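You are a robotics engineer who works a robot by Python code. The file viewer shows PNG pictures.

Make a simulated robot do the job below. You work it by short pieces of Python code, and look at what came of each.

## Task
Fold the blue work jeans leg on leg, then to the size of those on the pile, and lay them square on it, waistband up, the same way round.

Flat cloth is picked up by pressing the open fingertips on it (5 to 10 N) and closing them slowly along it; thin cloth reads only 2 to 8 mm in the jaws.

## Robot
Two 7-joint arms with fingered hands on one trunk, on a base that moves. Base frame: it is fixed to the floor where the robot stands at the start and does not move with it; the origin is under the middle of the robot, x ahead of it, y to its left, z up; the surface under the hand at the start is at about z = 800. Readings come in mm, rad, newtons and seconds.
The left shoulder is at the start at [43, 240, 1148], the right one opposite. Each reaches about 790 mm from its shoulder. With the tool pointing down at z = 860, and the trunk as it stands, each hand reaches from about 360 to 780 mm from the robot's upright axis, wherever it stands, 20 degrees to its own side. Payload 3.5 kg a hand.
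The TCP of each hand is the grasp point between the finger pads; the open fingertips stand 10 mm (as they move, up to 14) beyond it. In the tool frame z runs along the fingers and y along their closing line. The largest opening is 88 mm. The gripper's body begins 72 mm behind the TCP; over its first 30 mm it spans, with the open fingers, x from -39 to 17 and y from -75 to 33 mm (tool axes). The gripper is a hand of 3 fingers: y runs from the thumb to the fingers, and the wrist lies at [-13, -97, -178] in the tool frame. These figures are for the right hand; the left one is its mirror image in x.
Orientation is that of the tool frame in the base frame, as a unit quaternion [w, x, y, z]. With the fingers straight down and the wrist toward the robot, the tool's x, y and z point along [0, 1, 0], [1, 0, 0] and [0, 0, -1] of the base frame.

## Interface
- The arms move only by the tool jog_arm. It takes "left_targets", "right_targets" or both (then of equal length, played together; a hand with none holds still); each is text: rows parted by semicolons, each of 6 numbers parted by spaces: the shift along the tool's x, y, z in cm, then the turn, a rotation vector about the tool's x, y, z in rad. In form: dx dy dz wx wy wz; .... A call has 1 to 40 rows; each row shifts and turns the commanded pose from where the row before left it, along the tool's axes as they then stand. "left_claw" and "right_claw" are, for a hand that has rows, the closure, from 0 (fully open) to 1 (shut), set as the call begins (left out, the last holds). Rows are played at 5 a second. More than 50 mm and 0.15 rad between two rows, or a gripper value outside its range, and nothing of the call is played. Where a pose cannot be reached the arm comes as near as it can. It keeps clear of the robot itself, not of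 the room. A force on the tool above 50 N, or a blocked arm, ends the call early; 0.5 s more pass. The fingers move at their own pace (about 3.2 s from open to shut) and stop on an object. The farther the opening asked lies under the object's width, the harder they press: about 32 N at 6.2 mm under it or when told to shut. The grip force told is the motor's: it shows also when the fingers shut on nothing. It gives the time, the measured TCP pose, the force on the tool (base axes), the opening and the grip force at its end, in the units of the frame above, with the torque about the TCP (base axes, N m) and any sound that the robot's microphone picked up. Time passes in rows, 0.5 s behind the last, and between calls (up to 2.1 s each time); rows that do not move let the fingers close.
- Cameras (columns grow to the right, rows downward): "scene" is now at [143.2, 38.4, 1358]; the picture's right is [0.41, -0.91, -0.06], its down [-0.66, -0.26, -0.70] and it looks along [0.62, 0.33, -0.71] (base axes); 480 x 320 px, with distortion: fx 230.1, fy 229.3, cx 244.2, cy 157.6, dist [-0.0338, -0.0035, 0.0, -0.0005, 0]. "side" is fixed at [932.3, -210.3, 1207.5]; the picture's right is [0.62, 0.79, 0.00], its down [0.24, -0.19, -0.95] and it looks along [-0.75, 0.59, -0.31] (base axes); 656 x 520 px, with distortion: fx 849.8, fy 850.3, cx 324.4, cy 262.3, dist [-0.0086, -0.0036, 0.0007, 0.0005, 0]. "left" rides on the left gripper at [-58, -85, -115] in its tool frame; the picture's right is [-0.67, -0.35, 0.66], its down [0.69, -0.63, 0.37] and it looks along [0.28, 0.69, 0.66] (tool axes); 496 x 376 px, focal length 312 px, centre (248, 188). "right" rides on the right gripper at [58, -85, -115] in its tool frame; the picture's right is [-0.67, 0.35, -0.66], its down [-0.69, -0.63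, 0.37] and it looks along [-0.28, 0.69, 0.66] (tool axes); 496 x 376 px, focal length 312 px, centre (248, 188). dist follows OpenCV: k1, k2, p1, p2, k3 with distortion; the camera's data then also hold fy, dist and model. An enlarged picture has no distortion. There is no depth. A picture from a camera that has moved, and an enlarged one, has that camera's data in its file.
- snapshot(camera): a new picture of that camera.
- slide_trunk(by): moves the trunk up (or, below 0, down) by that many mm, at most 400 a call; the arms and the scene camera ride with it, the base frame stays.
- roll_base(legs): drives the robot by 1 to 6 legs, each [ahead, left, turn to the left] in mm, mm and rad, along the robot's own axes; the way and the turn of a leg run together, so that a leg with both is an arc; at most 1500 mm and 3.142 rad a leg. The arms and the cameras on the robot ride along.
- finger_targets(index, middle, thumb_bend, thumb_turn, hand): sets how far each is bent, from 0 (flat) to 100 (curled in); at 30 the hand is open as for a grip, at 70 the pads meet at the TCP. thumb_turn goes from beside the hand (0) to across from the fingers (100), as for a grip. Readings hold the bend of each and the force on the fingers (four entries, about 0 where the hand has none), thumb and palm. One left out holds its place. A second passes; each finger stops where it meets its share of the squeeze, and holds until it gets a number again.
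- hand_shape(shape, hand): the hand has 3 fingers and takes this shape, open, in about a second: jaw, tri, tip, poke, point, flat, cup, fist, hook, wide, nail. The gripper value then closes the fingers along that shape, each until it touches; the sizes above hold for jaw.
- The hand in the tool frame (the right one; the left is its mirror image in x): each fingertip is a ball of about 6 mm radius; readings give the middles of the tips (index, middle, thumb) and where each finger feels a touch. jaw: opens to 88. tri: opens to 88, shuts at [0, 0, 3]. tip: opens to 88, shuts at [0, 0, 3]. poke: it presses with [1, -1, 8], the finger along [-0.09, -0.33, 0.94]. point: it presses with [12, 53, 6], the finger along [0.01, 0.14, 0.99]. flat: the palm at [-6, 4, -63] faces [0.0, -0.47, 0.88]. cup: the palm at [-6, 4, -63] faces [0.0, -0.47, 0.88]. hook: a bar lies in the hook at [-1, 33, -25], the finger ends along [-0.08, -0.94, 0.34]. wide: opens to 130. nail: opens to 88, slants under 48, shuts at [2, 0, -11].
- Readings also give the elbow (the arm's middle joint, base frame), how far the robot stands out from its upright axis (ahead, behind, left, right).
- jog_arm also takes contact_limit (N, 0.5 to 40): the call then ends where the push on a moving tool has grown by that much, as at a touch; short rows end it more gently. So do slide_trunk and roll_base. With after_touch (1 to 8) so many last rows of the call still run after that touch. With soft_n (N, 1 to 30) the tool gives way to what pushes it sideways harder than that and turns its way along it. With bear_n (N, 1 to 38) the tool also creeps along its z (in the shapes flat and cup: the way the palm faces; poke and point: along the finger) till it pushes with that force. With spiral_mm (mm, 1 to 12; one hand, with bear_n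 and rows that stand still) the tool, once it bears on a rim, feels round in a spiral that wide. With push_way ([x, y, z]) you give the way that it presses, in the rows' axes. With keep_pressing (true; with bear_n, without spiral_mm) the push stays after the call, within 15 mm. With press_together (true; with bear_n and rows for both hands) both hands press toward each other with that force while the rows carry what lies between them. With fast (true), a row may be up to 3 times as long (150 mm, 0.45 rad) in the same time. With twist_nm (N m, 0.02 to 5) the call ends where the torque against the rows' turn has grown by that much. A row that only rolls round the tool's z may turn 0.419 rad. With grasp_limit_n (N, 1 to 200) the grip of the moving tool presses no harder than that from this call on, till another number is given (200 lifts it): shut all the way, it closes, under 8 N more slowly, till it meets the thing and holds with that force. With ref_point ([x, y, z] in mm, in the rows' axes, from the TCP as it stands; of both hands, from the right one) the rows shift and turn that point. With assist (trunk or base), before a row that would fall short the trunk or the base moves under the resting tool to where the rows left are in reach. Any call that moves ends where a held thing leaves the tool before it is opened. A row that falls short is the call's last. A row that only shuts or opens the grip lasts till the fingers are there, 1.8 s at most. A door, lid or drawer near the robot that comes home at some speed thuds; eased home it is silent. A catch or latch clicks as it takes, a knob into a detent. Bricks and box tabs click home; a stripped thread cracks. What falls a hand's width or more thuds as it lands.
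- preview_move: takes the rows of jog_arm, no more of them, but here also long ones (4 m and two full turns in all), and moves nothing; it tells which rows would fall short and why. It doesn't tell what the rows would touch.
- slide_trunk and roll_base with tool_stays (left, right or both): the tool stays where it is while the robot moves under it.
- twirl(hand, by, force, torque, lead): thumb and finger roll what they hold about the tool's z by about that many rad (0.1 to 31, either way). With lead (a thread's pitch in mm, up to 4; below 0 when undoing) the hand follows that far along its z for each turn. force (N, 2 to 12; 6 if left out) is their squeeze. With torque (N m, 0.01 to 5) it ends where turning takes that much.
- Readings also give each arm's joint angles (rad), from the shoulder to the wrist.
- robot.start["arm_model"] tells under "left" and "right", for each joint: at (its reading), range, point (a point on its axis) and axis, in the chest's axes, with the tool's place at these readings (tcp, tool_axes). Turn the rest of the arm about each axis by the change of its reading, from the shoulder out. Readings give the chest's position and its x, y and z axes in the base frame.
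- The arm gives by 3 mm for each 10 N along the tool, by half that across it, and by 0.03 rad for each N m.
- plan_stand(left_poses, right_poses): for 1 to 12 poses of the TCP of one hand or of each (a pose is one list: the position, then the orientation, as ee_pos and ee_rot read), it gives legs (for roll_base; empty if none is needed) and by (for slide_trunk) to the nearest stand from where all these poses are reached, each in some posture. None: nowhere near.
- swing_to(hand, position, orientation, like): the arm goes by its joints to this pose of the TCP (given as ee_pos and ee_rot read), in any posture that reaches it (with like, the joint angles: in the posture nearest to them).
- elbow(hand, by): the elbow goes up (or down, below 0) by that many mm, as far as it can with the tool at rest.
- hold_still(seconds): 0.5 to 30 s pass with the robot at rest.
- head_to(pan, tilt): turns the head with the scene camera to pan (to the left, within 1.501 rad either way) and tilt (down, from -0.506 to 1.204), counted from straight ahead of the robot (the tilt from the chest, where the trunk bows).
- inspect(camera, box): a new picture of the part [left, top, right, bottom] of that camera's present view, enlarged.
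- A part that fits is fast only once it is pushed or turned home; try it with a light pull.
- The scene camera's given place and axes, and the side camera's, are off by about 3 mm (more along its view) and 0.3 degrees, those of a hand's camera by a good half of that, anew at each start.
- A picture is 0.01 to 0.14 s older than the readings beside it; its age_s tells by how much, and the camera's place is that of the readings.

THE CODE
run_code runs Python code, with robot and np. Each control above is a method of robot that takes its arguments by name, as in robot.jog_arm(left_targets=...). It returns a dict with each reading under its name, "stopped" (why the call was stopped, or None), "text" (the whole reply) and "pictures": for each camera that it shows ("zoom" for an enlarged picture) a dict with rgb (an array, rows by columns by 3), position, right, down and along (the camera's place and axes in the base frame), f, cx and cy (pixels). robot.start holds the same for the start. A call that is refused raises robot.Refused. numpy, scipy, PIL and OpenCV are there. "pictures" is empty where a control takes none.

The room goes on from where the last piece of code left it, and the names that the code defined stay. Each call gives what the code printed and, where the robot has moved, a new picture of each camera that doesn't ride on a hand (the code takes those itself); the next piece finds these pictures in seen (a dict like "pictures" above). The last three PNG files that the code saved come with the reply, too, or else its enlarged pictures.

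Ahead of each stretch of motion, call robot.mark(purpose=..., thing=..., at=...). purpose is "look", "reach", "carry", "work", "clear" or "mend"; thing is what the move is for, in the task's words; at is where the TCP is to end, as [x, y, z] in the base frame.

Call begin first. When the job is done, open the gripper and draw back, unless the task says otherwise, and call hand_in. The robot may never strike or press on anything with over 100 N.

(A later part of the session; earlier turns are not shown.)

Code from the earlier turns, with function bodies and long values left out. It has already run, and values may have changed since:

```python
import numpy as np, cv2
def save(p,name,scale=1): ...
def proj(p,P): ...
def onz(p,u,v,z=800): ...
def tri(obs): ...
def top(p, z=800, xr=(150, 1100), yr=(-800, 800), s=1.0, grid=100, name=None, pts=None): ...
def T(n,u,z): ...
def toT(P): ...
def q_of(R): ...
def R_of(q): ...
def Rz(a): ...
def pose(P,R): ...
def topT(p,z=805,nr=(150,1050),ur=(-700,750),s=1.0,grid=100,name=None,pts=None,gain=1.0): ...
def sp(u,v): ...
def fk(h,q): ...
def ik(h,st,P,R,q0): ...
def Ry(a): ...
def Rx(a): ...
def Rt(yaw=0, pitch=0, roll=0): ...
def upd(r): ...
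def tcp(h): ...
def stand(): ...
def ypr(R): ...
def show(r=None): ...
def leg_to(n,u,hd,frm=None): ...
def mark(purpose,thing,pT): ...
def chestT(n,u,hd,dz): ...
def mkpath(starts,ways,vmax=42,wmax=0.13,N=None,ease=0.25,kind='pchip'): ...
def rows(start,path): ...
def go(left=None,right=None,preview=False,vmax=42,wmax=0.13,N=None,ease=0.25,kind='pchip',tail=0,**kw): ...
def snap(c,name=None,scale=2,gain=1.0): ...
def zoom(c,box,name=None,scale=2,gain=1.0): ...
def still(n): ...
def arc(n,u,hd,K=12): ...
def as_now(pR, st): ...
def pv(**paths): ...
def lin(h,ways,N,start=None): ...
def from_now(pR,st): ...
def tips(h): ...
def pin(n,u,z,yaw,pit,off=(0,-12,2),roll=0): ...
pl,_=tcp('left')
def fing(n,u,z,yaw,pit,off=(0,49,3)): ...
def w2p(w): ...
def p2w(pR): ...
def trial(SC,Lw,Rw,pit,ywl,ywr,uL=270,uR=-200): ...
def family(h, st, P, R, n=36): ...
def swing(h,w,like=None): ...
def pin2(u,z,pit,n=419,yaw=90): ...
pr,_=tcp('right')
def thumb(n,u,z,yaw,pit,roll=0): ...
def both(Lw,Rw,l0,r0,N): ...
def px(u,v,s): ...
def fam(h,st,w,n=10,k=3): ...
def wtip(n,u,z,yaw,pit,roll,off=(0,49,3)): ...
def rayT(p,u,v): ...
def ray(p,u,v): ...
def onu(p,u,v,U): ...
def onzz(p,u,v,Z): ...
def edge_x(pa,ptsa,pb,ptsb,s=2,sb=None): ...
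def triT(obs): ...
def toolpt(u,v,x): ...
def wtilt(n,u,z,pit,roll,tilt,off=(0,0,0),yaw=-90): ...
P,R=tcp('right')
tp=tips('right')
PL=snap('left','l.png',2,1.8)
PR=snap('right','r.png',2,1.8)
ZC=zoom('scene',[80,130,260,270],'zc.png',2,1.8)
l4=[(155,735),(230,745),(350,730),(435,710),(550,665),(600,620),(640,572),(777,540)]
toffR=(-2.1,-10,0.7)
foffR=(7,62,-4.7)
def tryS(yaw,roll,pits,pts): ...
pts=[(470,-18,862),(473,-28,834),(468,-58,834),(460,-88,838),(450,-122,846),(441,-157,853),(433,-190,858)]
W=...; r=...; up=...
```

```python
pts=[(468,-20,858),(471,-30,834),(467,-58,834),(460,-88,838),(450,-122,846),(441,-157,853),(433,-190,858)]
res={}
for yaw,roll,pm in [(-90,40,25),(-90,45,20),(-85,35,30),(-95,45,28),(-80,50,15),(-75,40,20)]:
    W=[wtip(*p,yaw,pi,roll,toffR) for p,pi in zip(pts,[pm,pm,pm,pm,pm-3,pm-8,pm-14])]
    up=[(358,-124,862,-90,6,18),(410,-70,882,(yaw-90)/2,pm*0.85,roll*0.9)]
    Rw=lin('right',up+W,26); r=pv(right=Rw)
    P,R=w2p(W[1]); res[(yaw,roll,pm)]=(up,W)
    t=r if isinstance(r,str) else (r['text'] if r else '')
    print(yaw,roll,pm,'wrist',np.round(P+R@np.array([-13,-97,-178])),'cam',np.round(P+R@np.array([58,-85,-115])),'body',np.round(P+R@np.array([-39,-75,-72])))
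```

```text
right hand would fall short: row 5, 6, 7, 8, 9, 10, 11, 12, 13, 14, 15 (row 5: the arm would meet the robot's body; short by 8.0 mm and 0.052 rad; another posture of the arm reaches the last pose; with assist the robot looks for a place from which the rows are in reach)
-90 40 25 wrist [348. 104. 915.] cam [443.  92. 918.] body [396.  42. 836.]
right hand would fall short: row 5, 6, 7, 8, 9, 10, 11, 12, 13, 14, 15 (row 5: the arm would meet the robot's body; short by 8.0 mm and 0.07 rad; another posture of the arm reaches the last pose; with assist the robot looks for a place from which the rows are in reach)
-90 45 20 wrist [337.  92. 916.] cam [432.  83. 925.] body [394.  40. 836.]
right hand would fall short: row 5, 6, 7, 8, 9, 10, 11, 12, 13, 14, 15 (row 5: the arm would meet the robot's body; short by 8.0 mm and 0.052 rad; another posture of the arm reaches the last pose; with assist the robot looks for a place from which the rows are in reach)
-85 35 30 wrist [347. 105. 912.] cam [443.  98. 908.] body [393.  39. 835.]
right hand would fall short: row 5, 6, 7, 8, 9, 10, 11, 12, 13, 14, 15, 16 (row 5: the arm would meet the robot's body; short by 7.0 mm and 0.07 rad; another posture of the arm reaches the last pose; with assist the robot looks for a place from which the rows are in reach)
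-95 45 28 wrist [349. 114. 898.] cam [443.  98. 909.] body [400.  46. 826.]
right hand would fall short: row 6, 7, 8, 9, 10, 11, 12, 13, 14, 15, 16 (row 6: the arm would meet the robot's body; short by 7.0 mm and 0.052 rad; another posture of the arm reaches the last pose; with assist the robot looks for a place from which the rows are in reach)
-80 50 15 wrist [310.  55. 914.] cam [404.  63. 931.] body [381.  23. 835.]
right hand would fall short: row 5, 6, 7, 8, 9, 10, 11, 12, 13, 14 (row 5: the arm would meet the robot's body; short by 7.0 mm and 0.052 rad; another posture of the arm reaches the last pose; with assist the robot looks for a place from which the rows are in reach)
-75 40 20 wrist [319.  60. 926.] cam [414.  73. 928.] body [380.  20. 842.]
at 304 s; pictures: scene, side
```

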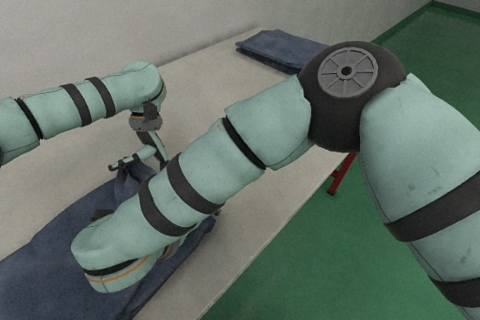

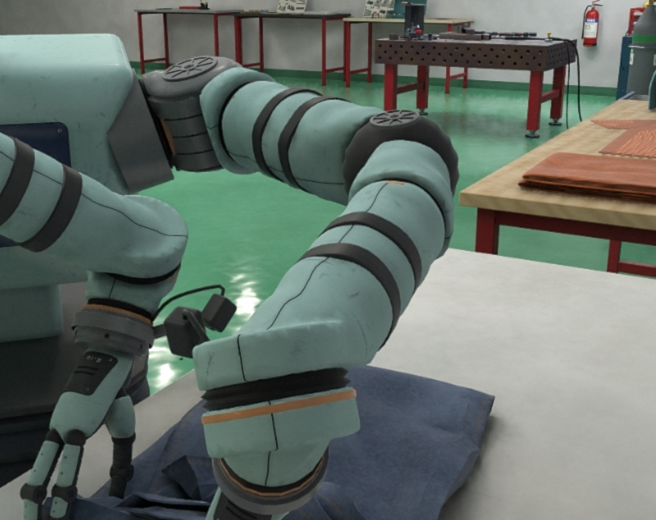

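```python
import io,contextlib,re
def okpath(**kw):
    b=io.StringIO()
    with contextlib.redirect_stdout(b): r=pv(**kw)
    t=b.getvalue()
    return 'every row' in t,t
for yaw in (-90,-72,-55):
  for roll in (5,17,30):
    best=None
    for pm in (20,14,8,2,-4,-10):
        W=[wtip(*p,yaw,pm,roll,toffR) for p in [(465,-42,872),(474,-42,835)]]
        up=[(360,-125,866,-88,0,9),(415,-80,888,(yaw-90)/2,pm*0.5,(roll+8)/2)]
        ok,t=okpath(right=lin('right',up+W,14))
        if ok: best=pm; break
    P,R=w2p(W[1])
    print(yaw,roll,'max pitch',best,'wrist',np.round(P+R@np.array([-13,-97,-178])),'finger',np.round(P+R@np.array(foffR)))
```

```text
-90 5 max pitch None wrist [ 448.   13. 1024.] finger [ 483. -114.  829.]
-90 17 max pitch None wrist [ 411.   15. 1015.] finger [ 481. -114.  830.]
-90 30 max pitch None wrist [375.  18. 997.] finger [ 479. -115.  832.]
-72 5 max pitch None wrist [ 432.    2. 1024.] finger [ 504. -108.  829.]
-72 17 max pitch None wrist [ 397.   -8. 1015.] finger [ 503. -109.  830.]
-72 30 max pitch -4 wrist [356.   0. 990.] finger [ 501. -109.  839.]
-55 5 max pitch None wrist [ 421.  -12. 1024.] finger [522. -96. 829.]
-55 17 max pitch 2 wrist [ 369.   -2. 1000.] finger [521. -97. 845.]
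-55 30 max pitch 2 wrist [340. -23. 981.] finger [519. -98. 847.]
at 304 s; pictures: scene, side
```

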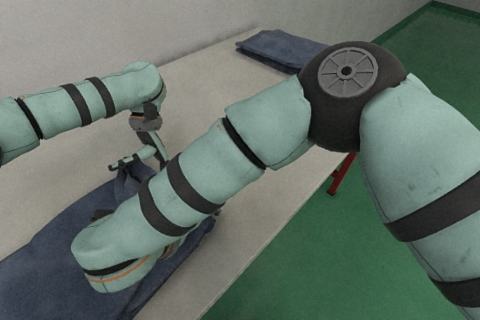

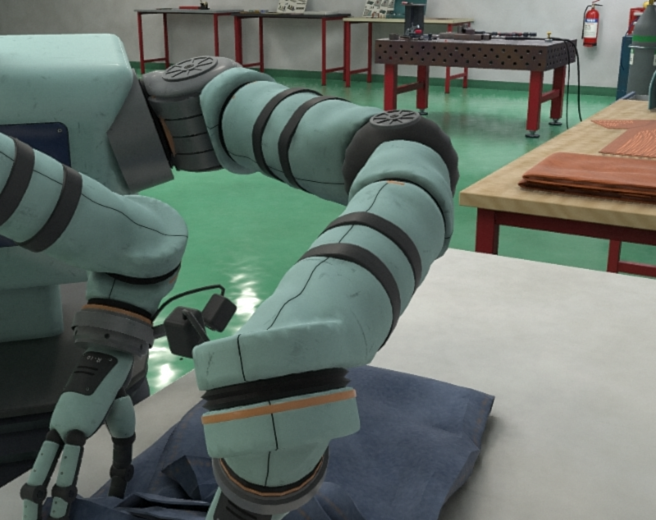

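```python
def mkS(spec,roll):
    return [wtip(n,u,z,y,p,roll,toffR) for n,u,z,y,p in spec]
for roll,p0 in [(22,12),(22,8),(28,8),(18,5)]:
    spec=[(418,-56,868,-58,p0),(423,-55,836,-58,p0),(438,-79,836,-70,p0+2),(450,-104,841,-86,p0+4),(448,-140,852,-97,p0+4),(439,-175,859,-100,p0),(432,-202,868,-100,p0-6)]
    W=mkS(spec,roll); up=[(362,-122,862,-84,3,12),(392,-88,884,-68,p0*0.7,roll*0.85)]
    ok,t=okpath(right=lin('right',up+W,30)); print(roll,p0,ok,t[:200] if not ok else '')
    if ok:
        for w in W:
            P,R=w2p(w); print(np.round(w),'finger',np.round(P+R@np.array(foffR)),'cam',np.round(P+R@np.array([58,-85,-115])))
        break
```

```text
22 12 False right hand would fall short: row 10, 11, 12, 13, 14, 15, 16, 17, 18, 19, 20, 21, 22, 23 (row 10: the arm would meet the robot's body; short by 4.0 mm and 0.017 rad; the last pose is in reach with the 
22 8 False right hand would fall short: row 14, 15, 16, 17, 18, 19, 20, 21, 22, 23 (row 14: the arm would meet the robot's body; short by 4.0 mm and 0.0 rad; another posture of the arm reaches the last pose; wit
28 8 False right hand would fall short: row 13, 14, 15, 16, 17, 18, 19, 20, 21, 22, 23 (row 13: the arm would meet the robot's body; short by 3.0 mm and 0.0 rad; another posture of the arm reaches the last pose;
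18 5 False right hand would fall short: row 17, 18, 19, 20, 21, 22, 23 (row 17: the arm would meet the robot's body; short by 7.0 mm and 0.052 rad; another posture of the arm reaches the last pose; with assist t
at 304 s; pictures: scene, side
```

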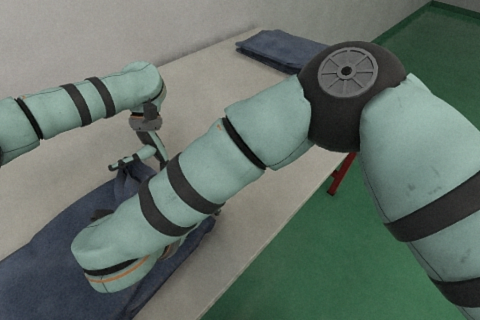

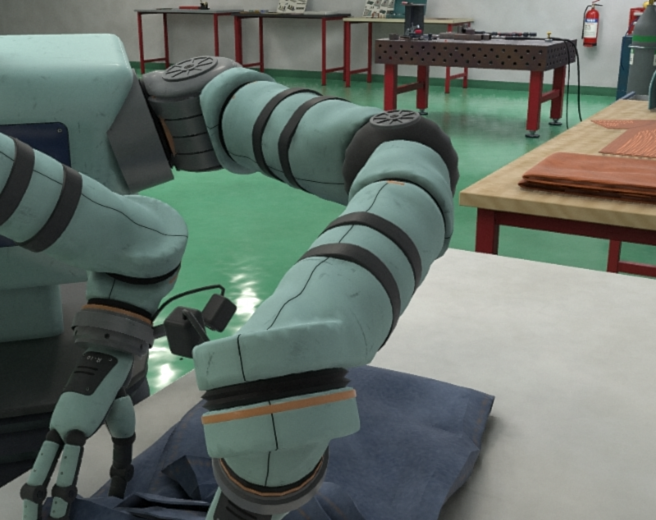

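```python
def fitp(n,u,z,y,roll,ulim,pmax=18):
    for p in np.arange(pmax,-15,-0.5):
        w=wtip(n,u,z,y,p,roll,toffR); P,R=w2p(w)
        if (P+R@np.array([-13,-97,-178]))[1]<=ulim: return w
foff0=(7,73,-14)
for roll,ul in [(24,-14),(24,-22),(30,-20),(24,-30)]:
    spec=[(420,-56,870,-52),(424,-54,836,-52),(437,-78,836,-62),(443,-104,840,-80),(440,-140,851,-96),(434,-175,858,-100),(430,-204,868,-100)]
    W=[fitp(*s,roll,ul,pm) for s,pm in zip(spec,[18,18,18,18,16,14,8])]; up=[(362,-122,862,-82,3,12),(392,-88,884,-62,7,roll*0.85)]
    ok,t=okpath(right=lin('right',up+W,30)); print(roll,ul,ok,t[:200] if not ok else '')
    if ok:
        for w in W:
            P,R=w2p(w); print(np.round(w),'finger',np.round(P+R@np.array(foff0)),'cam',np.round(P+R@np.array([58,-85,-115])))
        break
```

```text
24 -14 False right hand would fall short: row 13, 14, 17, 23, 24, 25, 26 (row 13: the arm would meet the robot's body; short by 20.0 mm and 0.0 rad; the last pose is in reach with the trunk moved by -50.0 mm; with
24 -22 False right hand would fall short: row 24, 27, 28 (row 24: the arm would meet the robot's body; short by 6.0 mm and 0.052 rad; the last pose is in reach with the trunk moved by -50.0 mm; with assist the rob
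30 -20 False right hand would fall short: row 11, 12, 13, 14 (row 11: the arm would meet the robot's body; short by 5.0 mm and 0.035 rad; the last pose is in reach with the trunk moved by -50.0 mm; with assist the
24 -30 False right hand would fall short: row 26, 28 (row 26: the arm would meet the robot's body; short by 11.0 mm and 0.052 rad; the last pose is in reach with the trunk moved by -50.0 mm; with assist the robot
at 304 s; pictures: scene, side
```

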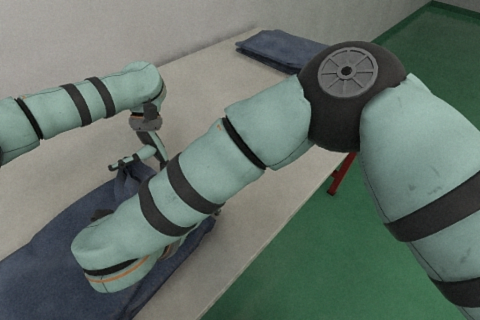

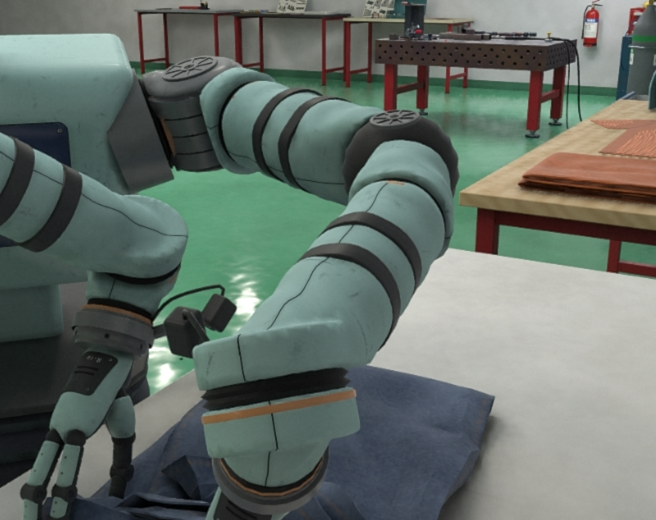

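```python
P,R=tcp('left'); print('left cam',np.round(P+R@np.array([-58,-85,-115])),'wrist',np.round(P+R@np.array([13,-97,-178])))
for dn,ye,re_ in [(0,-100,30),(8,-100,28),(8,-92,32),(16,-100,28),(16,-92,34)]:
    spec=[(420,-56,870,-52,24),(424,-54,836,-52,24),(437,-78,836,-62,24),(442-dn*0.3,-104,840,-80,25),(440-dn*0.7,-138,850,ye+4,re_),(434-dn,-170,857,ye,re_),(428-dn,-198,866,ye,re_)]
    W=[fitp(*s,-24,pm) for s,pm in zip(spec,[18,18,18,18,14,12,8])]; up=[(362,-122,862,-82,3,12),(392,-88,884,-62,7,20)]
    ok,t=okpath(right=lin('right',up+W,30)); print(dn,ye,re_,ok,t[:200] if not ok else '')
    if ok:
        for w in W:
            P,R=w2p(w); print(np.round(w),'finger',np.round(P+R@np.array(foff0)),'cam',np.round(P+R@np.array([58,-85,-115])))
        break
```

```text
left cam [ 488. -192. 1000.] wrist [ 574. -232. 1014.]
0 -100 30 False right hand would fall short: row 27, 28 (row 27: the arm would meet the robot's body; short by 9.0 mm and 0.035 rad; the last pose is in reach with the trunk moved by -50.0 mm; with assist the robot l
8 -100 28 False right hand would fall short: row 28 (row 28: the arm would meet the robot's body; short by 9.0 mm and 0.035 rad; the last pose is in reach with the trunk moved by -50.0 mm; with assist the robot looks
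8 -92 32 False right hand would fall short: row 25, 26 (row 25: the arm would meet the robot's body; short by 4.0 mm and 0.035 rad; another posture of the arm reaches the last pose; with assist the robot looks for a
16 -100 28 True 
[427. -63. 873. -52.   6.  24.] finger [ 471. -118.  896.] cam [371.  19. 991.]
[431. -61. 838. -52.   6.  24.] finger [ 476. -116.  861.] cam [377.  19. 958.]
[443. -86. 839. -62.   6.  24.] finger [ 477. -148.  862.] cam [402.   4. 957.]
[ 441. -113.  842.  -80.    3.   25.] finger [ 453. -184.  861.] cam [428. -23. 966.]
[ 429. -148.  853.  -96.    6.   28.] finger [ 422. -218.  877.] cam [437. -49. 971.]
[ 418. -180.  861. -100.   12.   28.] finger [ 406. -247.  891.] cam [434. -71. 969.]
[ 412. -208.  869. -100.    8.   28.] finger [ 399. -277.  895.] cam [ 427. -107.  985.]
at 304 s; pictures: scene, side
```

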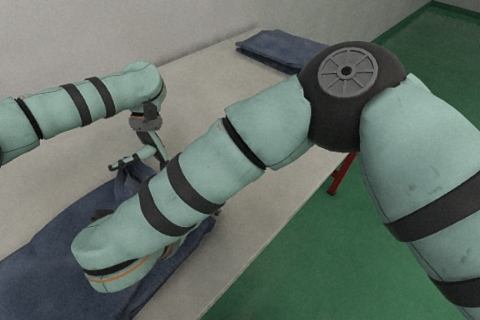

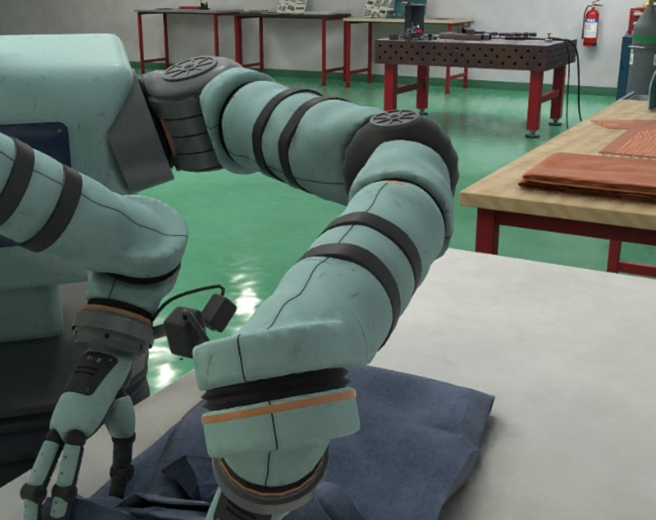

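```python
mark('mend','blue work jeans',W[-1][:3])
r=robot.finger_targets(index=2,middle=2,hand='right')
r=go(right=up+W[:1],vmax=25)
P,R=tcp('right'); tp=tips('right'); print([np.round(R.T@(t-P),1) for t in tp]); print(np.round(tp))
PL=snap('left','l.png',2,1.8); PR=snap('right','r.png',2,1.8)
```

```text
rows 8
stopped: None  t 307.7
   ["right joints allow a turn about the tool's z of: [0.0, -0.349]"]
stand -3 70 -43.5 chest z 1072.8
left [ 495.5 -123.5  861.8] ypr [-114.6  -59.   -36.5] F [-2.   1.2 -0.5] w 99.3 gf 0.1 ff [0.0, 0.1, 0.1, 0.0, 0.0, 0.1] elb [ 512.   46. 1071.] q [ 1.65  0.79 -1.44  1.16  2.82 -2.35  0.84]
right [427.7 -61.6 872.6] ypr [-51.6   6.5  23.9] F [ 0.1 -1.6 -0.5] w 80.8 gf 0.0 ff [0.0, 0.0, 0.1, 0.1, 0.1, 0.0] elb [ 196. -255. 1162.] q [ 2.19  0.1  -1.69  1.81 -2.73  1.63 -0.96]
[array([  8.9,  79.4, -18.2]), array([ -9.3,  87.3, -13.8]), array([ -0. , -14.4,   2. ])]
[[ 476. -121.  902.]
 [ 470. -138.  891.]
 [ 420.  -50.  869.]]
at 308 s; pictures: scene, side, l.png, r.png
```

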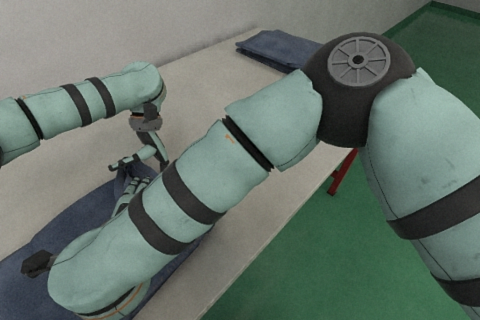

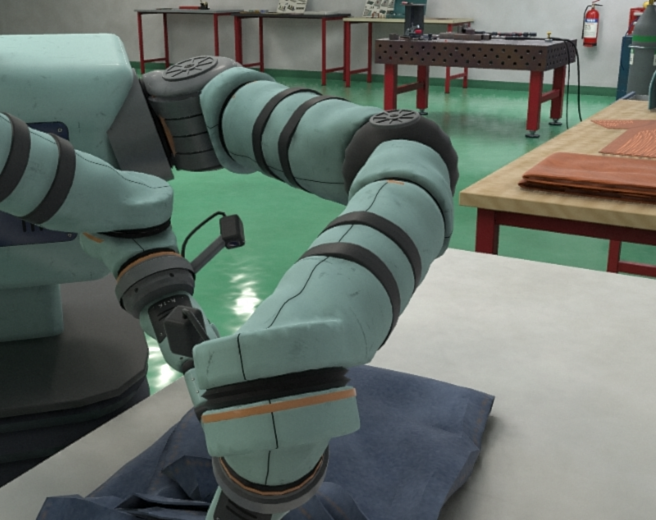

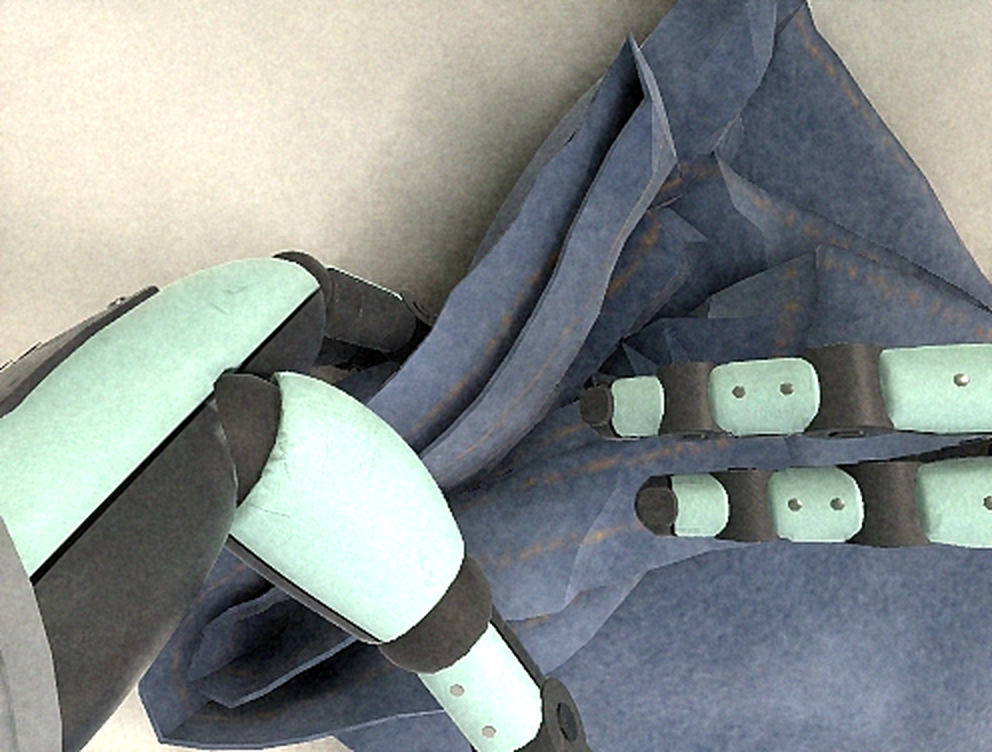

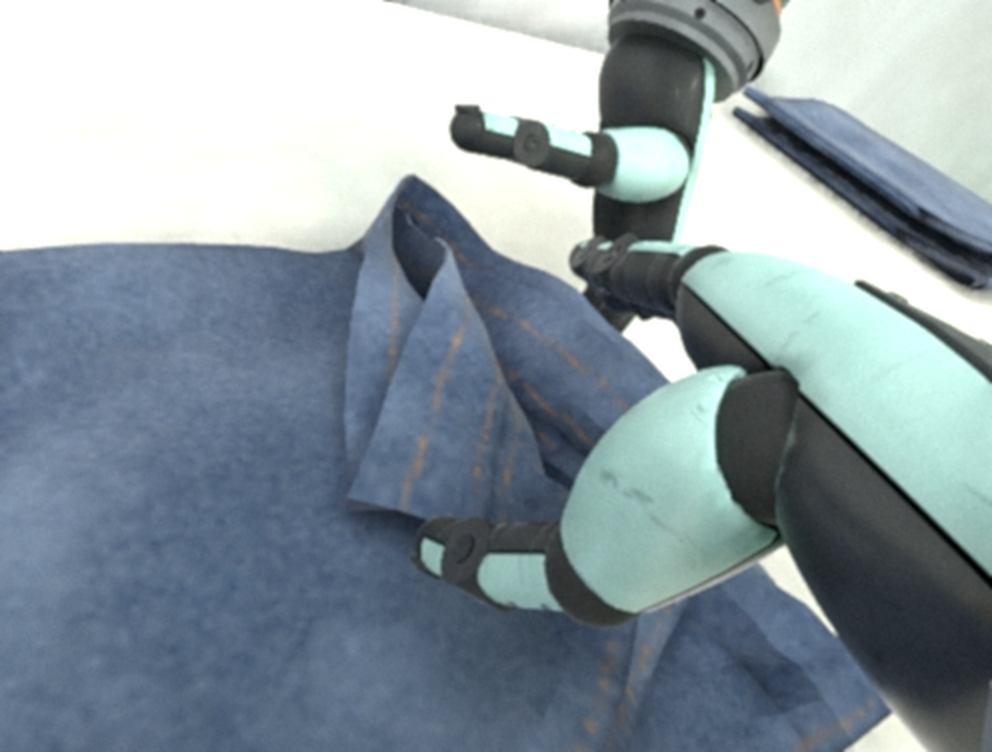

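```python
print('corner',triT([(PL,*px(777,540,2)),(PR,*px(348,497,2))]))
print('stitch end',triT([(PL,*px(780,498,2)),(PR,*px(405,510,2))]),'seam end',triT([(PL,*px(785,425,2)),(PR,*px(495,520,2))]))
print('far end',triT([(PL,*px(152,733,2)),(PR,*px(413,176,2))]))
print('layer4'); edge_x(PR,[(395,195),(362,250),(345,380),(348,450)],PL,l4)
toffR=(0,-14.4,2)
for ul in (-22,-28):
    spec=[(423,-57,837,-54,24),(433,-80,835,-68,24),(436,-105,839,-84,25),(428,-138,849,-96,28),(418,-170,856,-100,28),(412,-196,864,-100,28)]
    W=[fitp(*s,ul,pm) for s,pm in zip(spec,[18,18,18,14,12,8])]
    ok,t=okpath(right=lin('right',W,24)); print(ok,t[:200] if not ok else '')
    if ok:
        for w in W:
            P,R=w2p(w); print(np.round(w),'idx',np.round(P+R@np.array([9,79,-18])),'mid',np.round(P+R@np.array([-9,87,-14])))
        break
```

```text
corner (array([452., -47., 845.]), np.float64(2.7))
stitch end (array([443., -59., 847.]), np.float64(3.8)) seam end (array([430., -80., 851.]), np.float64(4.3))
far end (array([ 603., -143.,  852.]), np.float64(1.9))
layer4
(395, 195) err 0.0 [ 575. -117.  860.] [311. 735.]
(362, 250) err 0.0 [545. -90. 855.] [474. 695.]
(345, 380) err 0.1 [497. -67. 839.] [627. 587.]
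(348, 450) err 0.1 [466. -54. 844.] [733. 550.]
False right hand would fall short: row 18 (row 18: the arm would meet the robot's body; short by 6.0 mm and 0.035 rad; another posture of the arm reaches the last pose; with assist the robot looks for a pla
True 
[431. -69. 840. -54.   6.  24.] idx [ 476. -130.  868.] mid [ 470. -146.  858.]
[438. -94. 837. -68.   2.  24.] idx [ 468. -166.  861.] mid [ 457. -179.  850.]
[ 437. -119.  841.  -84.    1.   25.] idx [ 445. -198.  863.] mid [ 432. -207.  851.]
[ 426. -152.  852.  -96.    6.   28.] idx [ 417. -228.  881.] mid [ 402. -235.  870.]
[ 415. -183.  861. -100.   12.   28.] idx [ 402. -255.  897.] mid [ 386. -263.  887.]
[ 409. -210.  868. -100.    8.   28.] idx [ 395. -284.  899.] mid [ 380. -291.  888.]
at 308 s; pictures: scene, side
```

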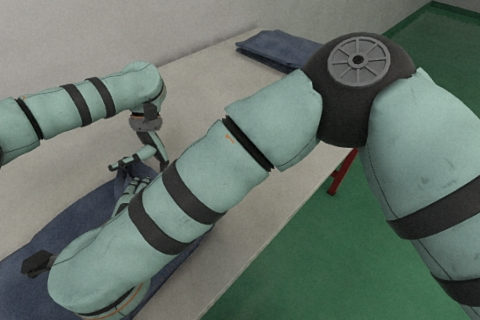

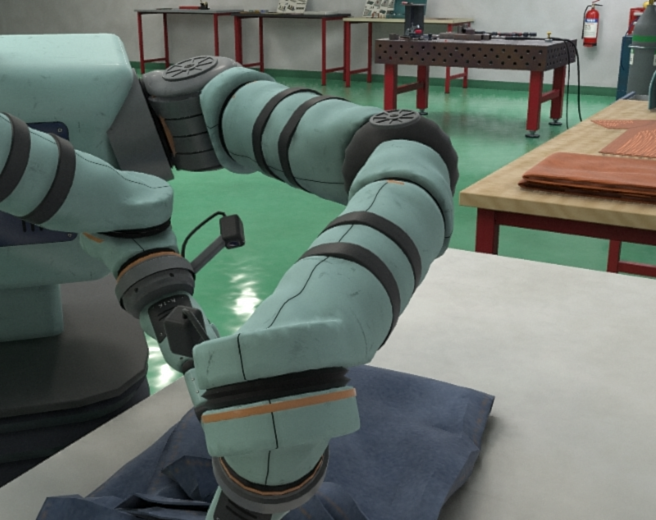

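```python
found=None
for nn in (450,444,438):
  for re_,ye,pe in [(38,-100,6),(34,-104,2),(42,-96,8),(30,-100,0)]:
    spec=[(423,-57,837,-54,24),(435,-80,835,-69,25),(min(nn,443),-104,839,-86,28),(nn,-132,849,ye+4,re_-4),(nn-3,-160,859,ye,re_),(nn-10,-186,868,ye,re_)]
    W=[fitp(*s,-28,pm) for s,pm in zip(spec,[18,18,18,pe,pe,pe])]
    ok,t=okpath(right=lin('right',W,24)); print(nn,re_,ye,pe,ok,t[28:110] if not ok else '')
    if ok: found=W; break
  if found: break
for w in found or []:
    P,R=w2p(w); print(np.round(w),'idx',np.round(P+R@np.array([9,79,-18])),'mid',np.round(P+R@np.array([-9,87,-14])))
```

```text
450 38 -100 6 True 
[431. -69. 840. -54.   6.  24.] idx [ 476. -130.  868.] mid [ 470. -146.  858.]
[439. -94. 837. -69.   2.  25.] idx [ 468. -166.  861.] mid [ 457. -179.  850.]
[ 443. -118.  841.  -86.    0.   28.] idx [ 448. -197.  861.] mid [ 435. -206.  849.]
[ 447. -146.  852.  -96.    4.   34.] idx [ 437. -223.  877.] mid [ 423. -230.  864.]
[ 443. -174.  862. -100.    6.   38.] idx [ 426. -248.  890.] mid [ 413. -256.  877.]
[ 436. -200.  871. -100.    6.   38.] idx [ 419. -274.  899.] mid [ 406. -282.  886.]
at 308 s; pictures: scene, side
```

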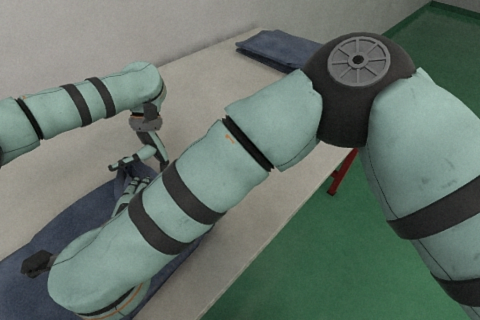

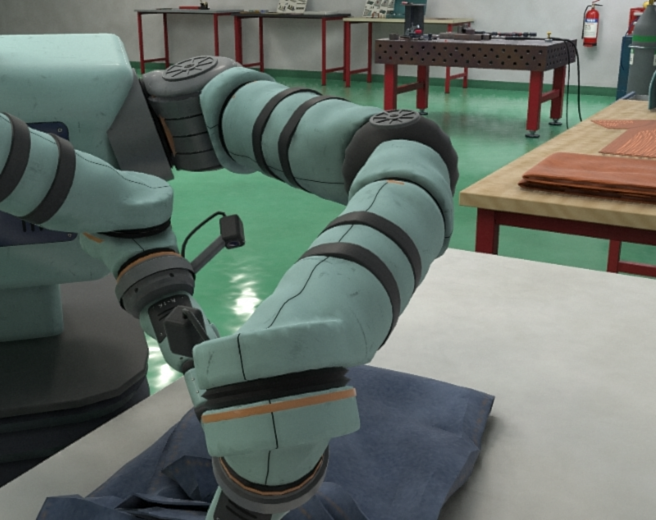

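```python
W=found
r=go(right=W[:4],vmax=12,wmax=0.1)
print(np.round(tips('right')))
PL=snap('left','l.png',2,1.8); PR=snap('right','r.png',2,1.8)
```

```text
rows 16
stopped: None  t 311.6
   ["right joints allow a turn about the tool's z of: [3.665, -0.175]"]
stand -3 70 -43.5 chest z 1073.5
left [ 495.8 -123.9  861.5] ypr [-114.8  -59.   -36.6] F [-1.7  2.2 -1.2] w 99.6 gf 0.0 ff [0.0, 0.0, 0.0, 0.0, 0.0, 0.1] elb [ 512.   46. 1071.] q [ 1.64  0.78 -1.44  1.16  2.82 -2.35  0.84]
right [ 447.4 -147.1  851.3] ypr [-96.2   4.   33.8] F [-0.7  0.2 -0.9] w 80.2 gf 0.1 ff [0.0, 0.0, 0.0, 0.0, 0.0, 0.0] elb [ 206. -245. 1113.] q [ 2.05  0.   -1.7   1.52 -2.82  2.09 -0.75]
[[ 437. -222.  875.]
 [ 423. -232.  864.]
 [ 450. -133.  849.]]
at 312 s; pictures: scene, side, l.png, r.png
```

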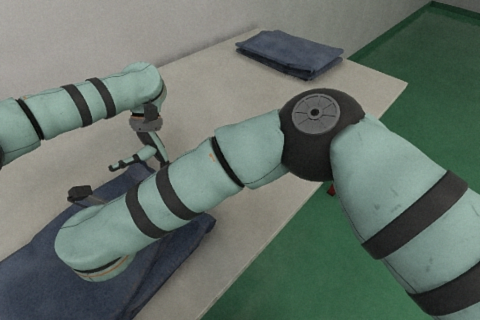

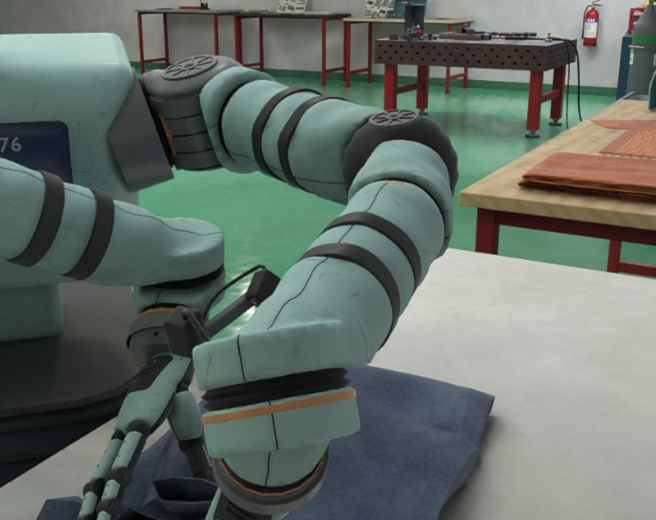

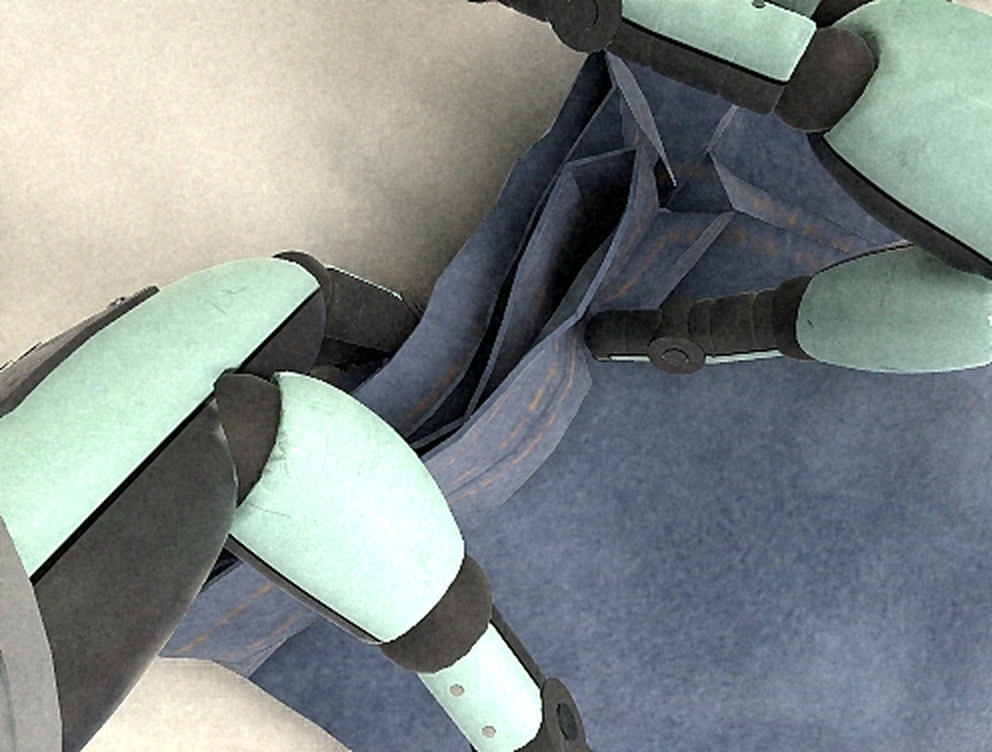

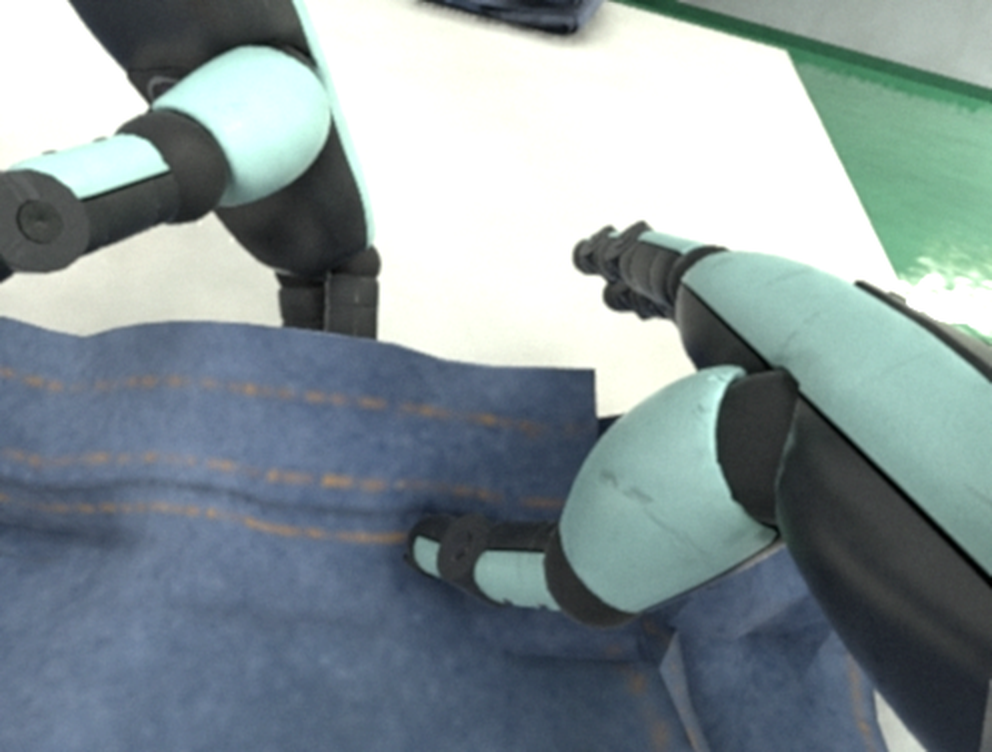

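```python
print('top corner',triT([(PL,*px(637,148,2)),(PR,*px(594,370,2))]),triT([(PL,*px(570,160,2)),(PR,*px(594,370,2))]))
print('layer4'); edge_x(PR,[(0,317),(85,337),(180,322),(300,328),(380,340),(450,362),(520,367)],PL,[(160,630),(200,597),(235,570),(420,460),(465,425),(530,345),(580,315),(615,245),(640,150)])
for U in (-175,-185,-195): print(U,[np.round(onu(PL,*px(a,b,2),U)) for a,b in [(360,390),(400,350),(445,275),(520,160),(600,52)]])
ZL=zoom('left',[120,0,360,260],'zl.png',2,2.0); ZC=zoom('scene',[80,130,260,270],'zc.png',2,1.8)
```

```text
top corner (array([ 429., -172.,  879.]), np.float64(6.2)) (array([ 433., -179.,  872.]), np.float64(16.1))
layer4
(0, 317) err 0.0 [ 583. -160.  846.] [163. 627.]
(85, 337) err 0.1 [ 556. -158.  851.] [251. 561.]
(180, 322) err 0.2 [ 525. -156.  869.] [351. 501.]
(300, 328) err 0.0 [ 493. -155.  880.] [472. 417.]
(380, 340) err 0.0 [ 475. -158.  882.] [529. 346.]
(450, 362) err 0.0 [ 459. -157.  882.] [592. 291.]
(520, 367) err 0.1 [ 444. -164.  881.] [623. 214.]
-175 [array([ 504., -175.,  885.]), array([ 494., -175.,  883.]), array([ 475., -175.,  846.]), array([ 407., -175.,  734.]), array([ 191., -175.,  425.])]
-185 [array([ 497., -185.,  947.]), array([ 492., -185.,  946.]), array([ 483., -185.,  929.]), array([ 452., -185.,  878.]), array([ 353., -185.,  736.])]
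-195 [array([ 489., -195., 1009.]), array([ 490., -195., 1009.]), array([ 491., -195., 1012.]), array([ 497., -195., 1022.]), array([ 515., -195., 1047.])]
at 312 s; pictures: zl.png, zc.png
```

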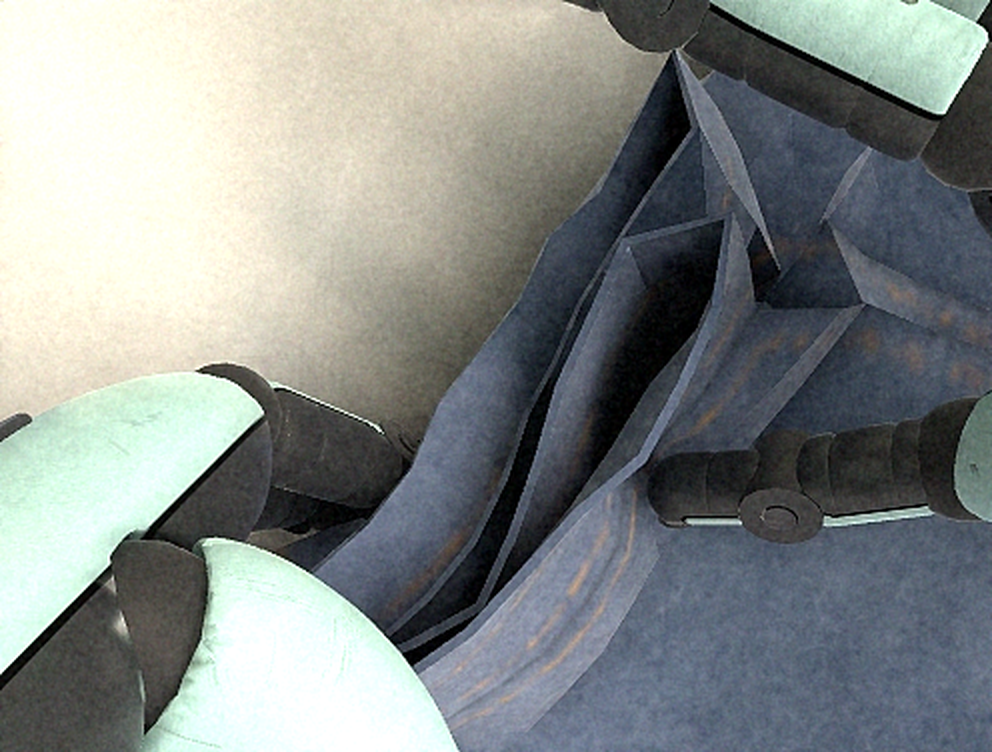

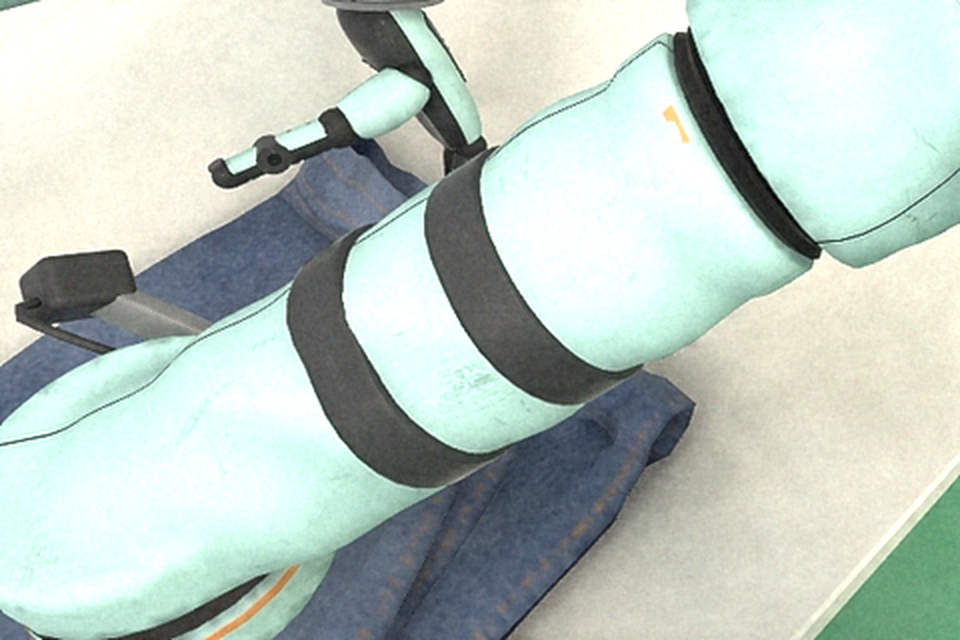

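```python
L0=p2w(tcp('left')); R0=p2w(tcp('right'))
La=wtilt(499,-123,861,-59,-8,11); Lb=wtilt(504,-123,853,-57,-9,7); Lc=wtilt(508,-123,843,-55,-10,4)
pl=lin('left',[La],5)+lin('left',[Lb],6,w2p(La))+lin('left',[Lc],6,w2p(Lb))
Ra=wtip(447,-137,853,-97,4,35,toffR); Rb=wtip(443,-146,866,-100,5,38,toffR)
pr=lin('right',[Ra],7)+lin('right',[Rb],10,w2p(Ra))
print(len(pl),len(pr))
ok,t=okpath(left=pl,right=pr); print(t[:300])
if ok:
    mark('reach','blue work jeans',Lc[:3])
    r=robot.jog_arm(left_targets=rows(tcp('left'),pl)+';'+still(3),right_targets=rows(tcp('right'),pr)+';'+still(3),left_claw=1.0,grasp_limit_n=200); show(r)
    P,R=tcp('left'); tp=tips('left'); print([np.round(R.T@(t-P),1) for t in tp])
    PL=snap('left','l.png',2,1.8); PR=snap('right','r.png',2,1.8)
```

```text
Traceback (most recent call last):
  File "code117", line 2, in <module>
    La=wtilt(499,-123,861,-59,-8,11); Lb=wtilt(504,-123,853,-57,-9,7); Lc=wtilt(508,-123,843,-55,-10,4)
  File "code99", line 3, in wtilt
    R=Ro.from_rotvec([0,np.radians(tilt),0]).as_matrix()@w2p((0,0,0,yaw,pit,roll))[1]
                                                         ~~~^^^^^^^^^^^^^^^^^^^^^^
  File "code32", line 6, in w2p
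    def w2p(w): return (np.array(w[:3],float),Rt(*w[3:]))
                                              ~~^^^^^^^^
  File "code10", line 4, in Rt
    return Rz(np.radians(yaw))@Ry(-np.radians(pitch))@Rx(np.radians(roll))@R0
           ~~~~~~~~~~~~~~~~~~~~~~~~~~~~~~~~~~~~~~~~~~~~~~~~~~~~~~~~~~~~~~~^~~
ValueError: matmul: Input operand 1 has a mismatch in its core dimension 0, with gufunc signature (n?,k),(k,m?)->(n?,m?) (size 6 is different from 3)
at 312 s; pictures: none, as the robot has not moved
```

```python
R0=np.array([[0,1,0],[1,0,0],[0,0,-1.]]).T
chk=w2p((523,-222,904,-90,-48,-12))[1]; assert abs(chk[1,2]-0.7269)<1e-3 and abs(chk[2,0]+0.1391)<1e-3
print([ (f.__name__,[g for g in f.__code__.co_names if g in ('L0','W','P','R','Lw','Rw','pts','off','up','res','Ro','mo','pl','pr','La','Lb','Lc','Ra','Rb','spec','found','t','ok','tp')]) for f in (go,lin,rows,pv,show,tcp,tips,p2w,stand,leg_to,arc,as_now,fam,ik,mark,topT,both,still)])
La=wtilt(499,-123,861,-59,-8,11); Lb=wtilt(504,-123,853,-57,-9,7); Lc=wtilt(508,-123,843,-55,-10,4)
pl=lin('left',[La],5)+lin('left',[Lb],6,w2p(La))+lin('left',[Lc],6,w2p(Lb))
Ra=wtip(447,-137,853,-97,4,35,toffR); Rb=wtip(443,-146,866,-100,5,38,toffR)
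pr=lin('right',[Ra],7)+lin('right',[Rb],10,w2p(Ra))
print(len(pl),len(pr)); print(np.round([p2w(p) for p in pl[::4]])); print(repr(still(2)), repr(rows(tcp('left'),pl)[:80]))
ok,t=okpath(left=pl,right=pr); print(t[:300])
```

```text
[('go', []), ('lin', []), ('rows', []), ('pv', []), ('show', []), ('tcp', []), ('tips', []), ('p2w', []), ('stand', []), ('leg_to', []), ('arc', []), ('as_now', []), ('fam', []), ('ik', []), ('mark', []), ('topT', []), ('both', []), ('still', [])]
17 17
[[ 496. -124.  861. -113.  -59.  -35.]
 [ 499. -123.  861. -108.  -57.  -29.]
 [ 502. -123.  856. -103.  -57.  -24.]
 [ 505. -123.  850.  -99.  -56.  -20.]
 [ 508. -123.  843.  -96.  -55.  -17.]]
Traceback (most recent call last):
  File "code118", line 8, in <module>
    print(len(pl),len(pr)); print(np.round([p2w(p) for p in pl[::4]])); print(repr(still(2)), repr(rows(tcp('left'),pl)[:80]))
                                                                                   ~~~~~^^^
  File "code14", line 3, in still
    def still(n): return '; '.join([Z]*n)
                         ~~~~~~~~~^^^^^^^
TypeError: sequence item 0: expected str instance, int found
at 312 s; pictures: none, as the robot has not moved
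```

```python
def still(n): return '; '.join(['0 0 0 0 0 0']*n)
import builtins
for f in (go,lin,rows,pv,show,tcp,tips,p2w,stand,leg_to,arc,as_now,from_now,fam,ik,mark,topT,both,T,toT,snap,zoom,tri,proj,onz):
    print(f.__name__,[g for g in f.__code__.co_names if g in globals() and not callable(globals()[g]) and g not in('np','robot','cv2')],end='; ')
rl_=rows(tcp('left'),pl); print(type(rl_),str(rl_)[:100])
ok,t=okpath(left=pl,right=pr); print(t[:300])
if ok and isinstance(rl_,str):
    mark('reach','blue work jeans',Lc[:3])
    r=robot.jog_arm(left_targets=rl_+'; '+still(3),right_targets=rows(tcp('right'),pr)+'; '+still(3),left_claw=1.0,grasp_limit_n=200); show(r)
    P,R=tcp('left'); tp=tips('left'); print([np.round(R.T@(t-P),1) for t in tp])
    PL=snap('left','l.png',2,1.8); PR=snap('right','r.png',2,1.8)
```

```text
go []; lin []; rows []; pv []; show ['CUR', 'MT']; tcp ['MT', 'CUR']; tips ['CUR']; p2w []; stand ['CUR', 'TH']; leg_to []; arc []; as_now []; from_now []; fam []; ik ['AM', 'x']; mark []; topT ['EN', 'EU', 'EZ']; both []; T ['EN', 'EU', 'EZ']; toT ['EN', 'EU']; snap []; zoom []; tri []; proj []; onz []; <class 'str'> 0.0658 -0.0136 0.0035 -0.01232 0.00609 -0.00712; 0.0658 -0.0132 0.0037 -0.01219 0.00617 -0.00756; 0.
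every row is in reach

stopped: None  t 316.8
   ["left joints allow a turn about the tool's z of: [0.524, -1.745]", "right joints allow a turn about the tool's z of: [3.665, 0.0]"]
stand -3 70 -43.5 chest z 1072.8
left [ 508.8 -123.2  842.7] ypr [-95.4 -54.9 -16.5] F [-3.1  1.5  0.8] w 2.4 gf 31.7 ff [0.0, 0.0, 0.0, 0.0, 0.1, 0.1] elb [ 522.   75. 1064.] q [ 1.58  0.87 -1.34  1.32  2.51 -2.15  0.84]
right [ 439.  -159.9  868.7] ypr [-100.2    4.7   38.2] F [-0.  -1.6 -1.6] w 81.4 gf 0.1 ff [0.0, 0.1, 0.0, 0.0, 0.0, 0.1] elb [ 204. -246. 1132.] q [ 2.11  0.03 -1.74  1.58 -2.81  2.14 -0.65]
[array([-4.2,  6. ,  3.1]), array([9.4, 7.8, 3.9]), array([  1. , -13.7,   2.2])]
at 317 s; pictures: scene, side, l.png, r.png
```

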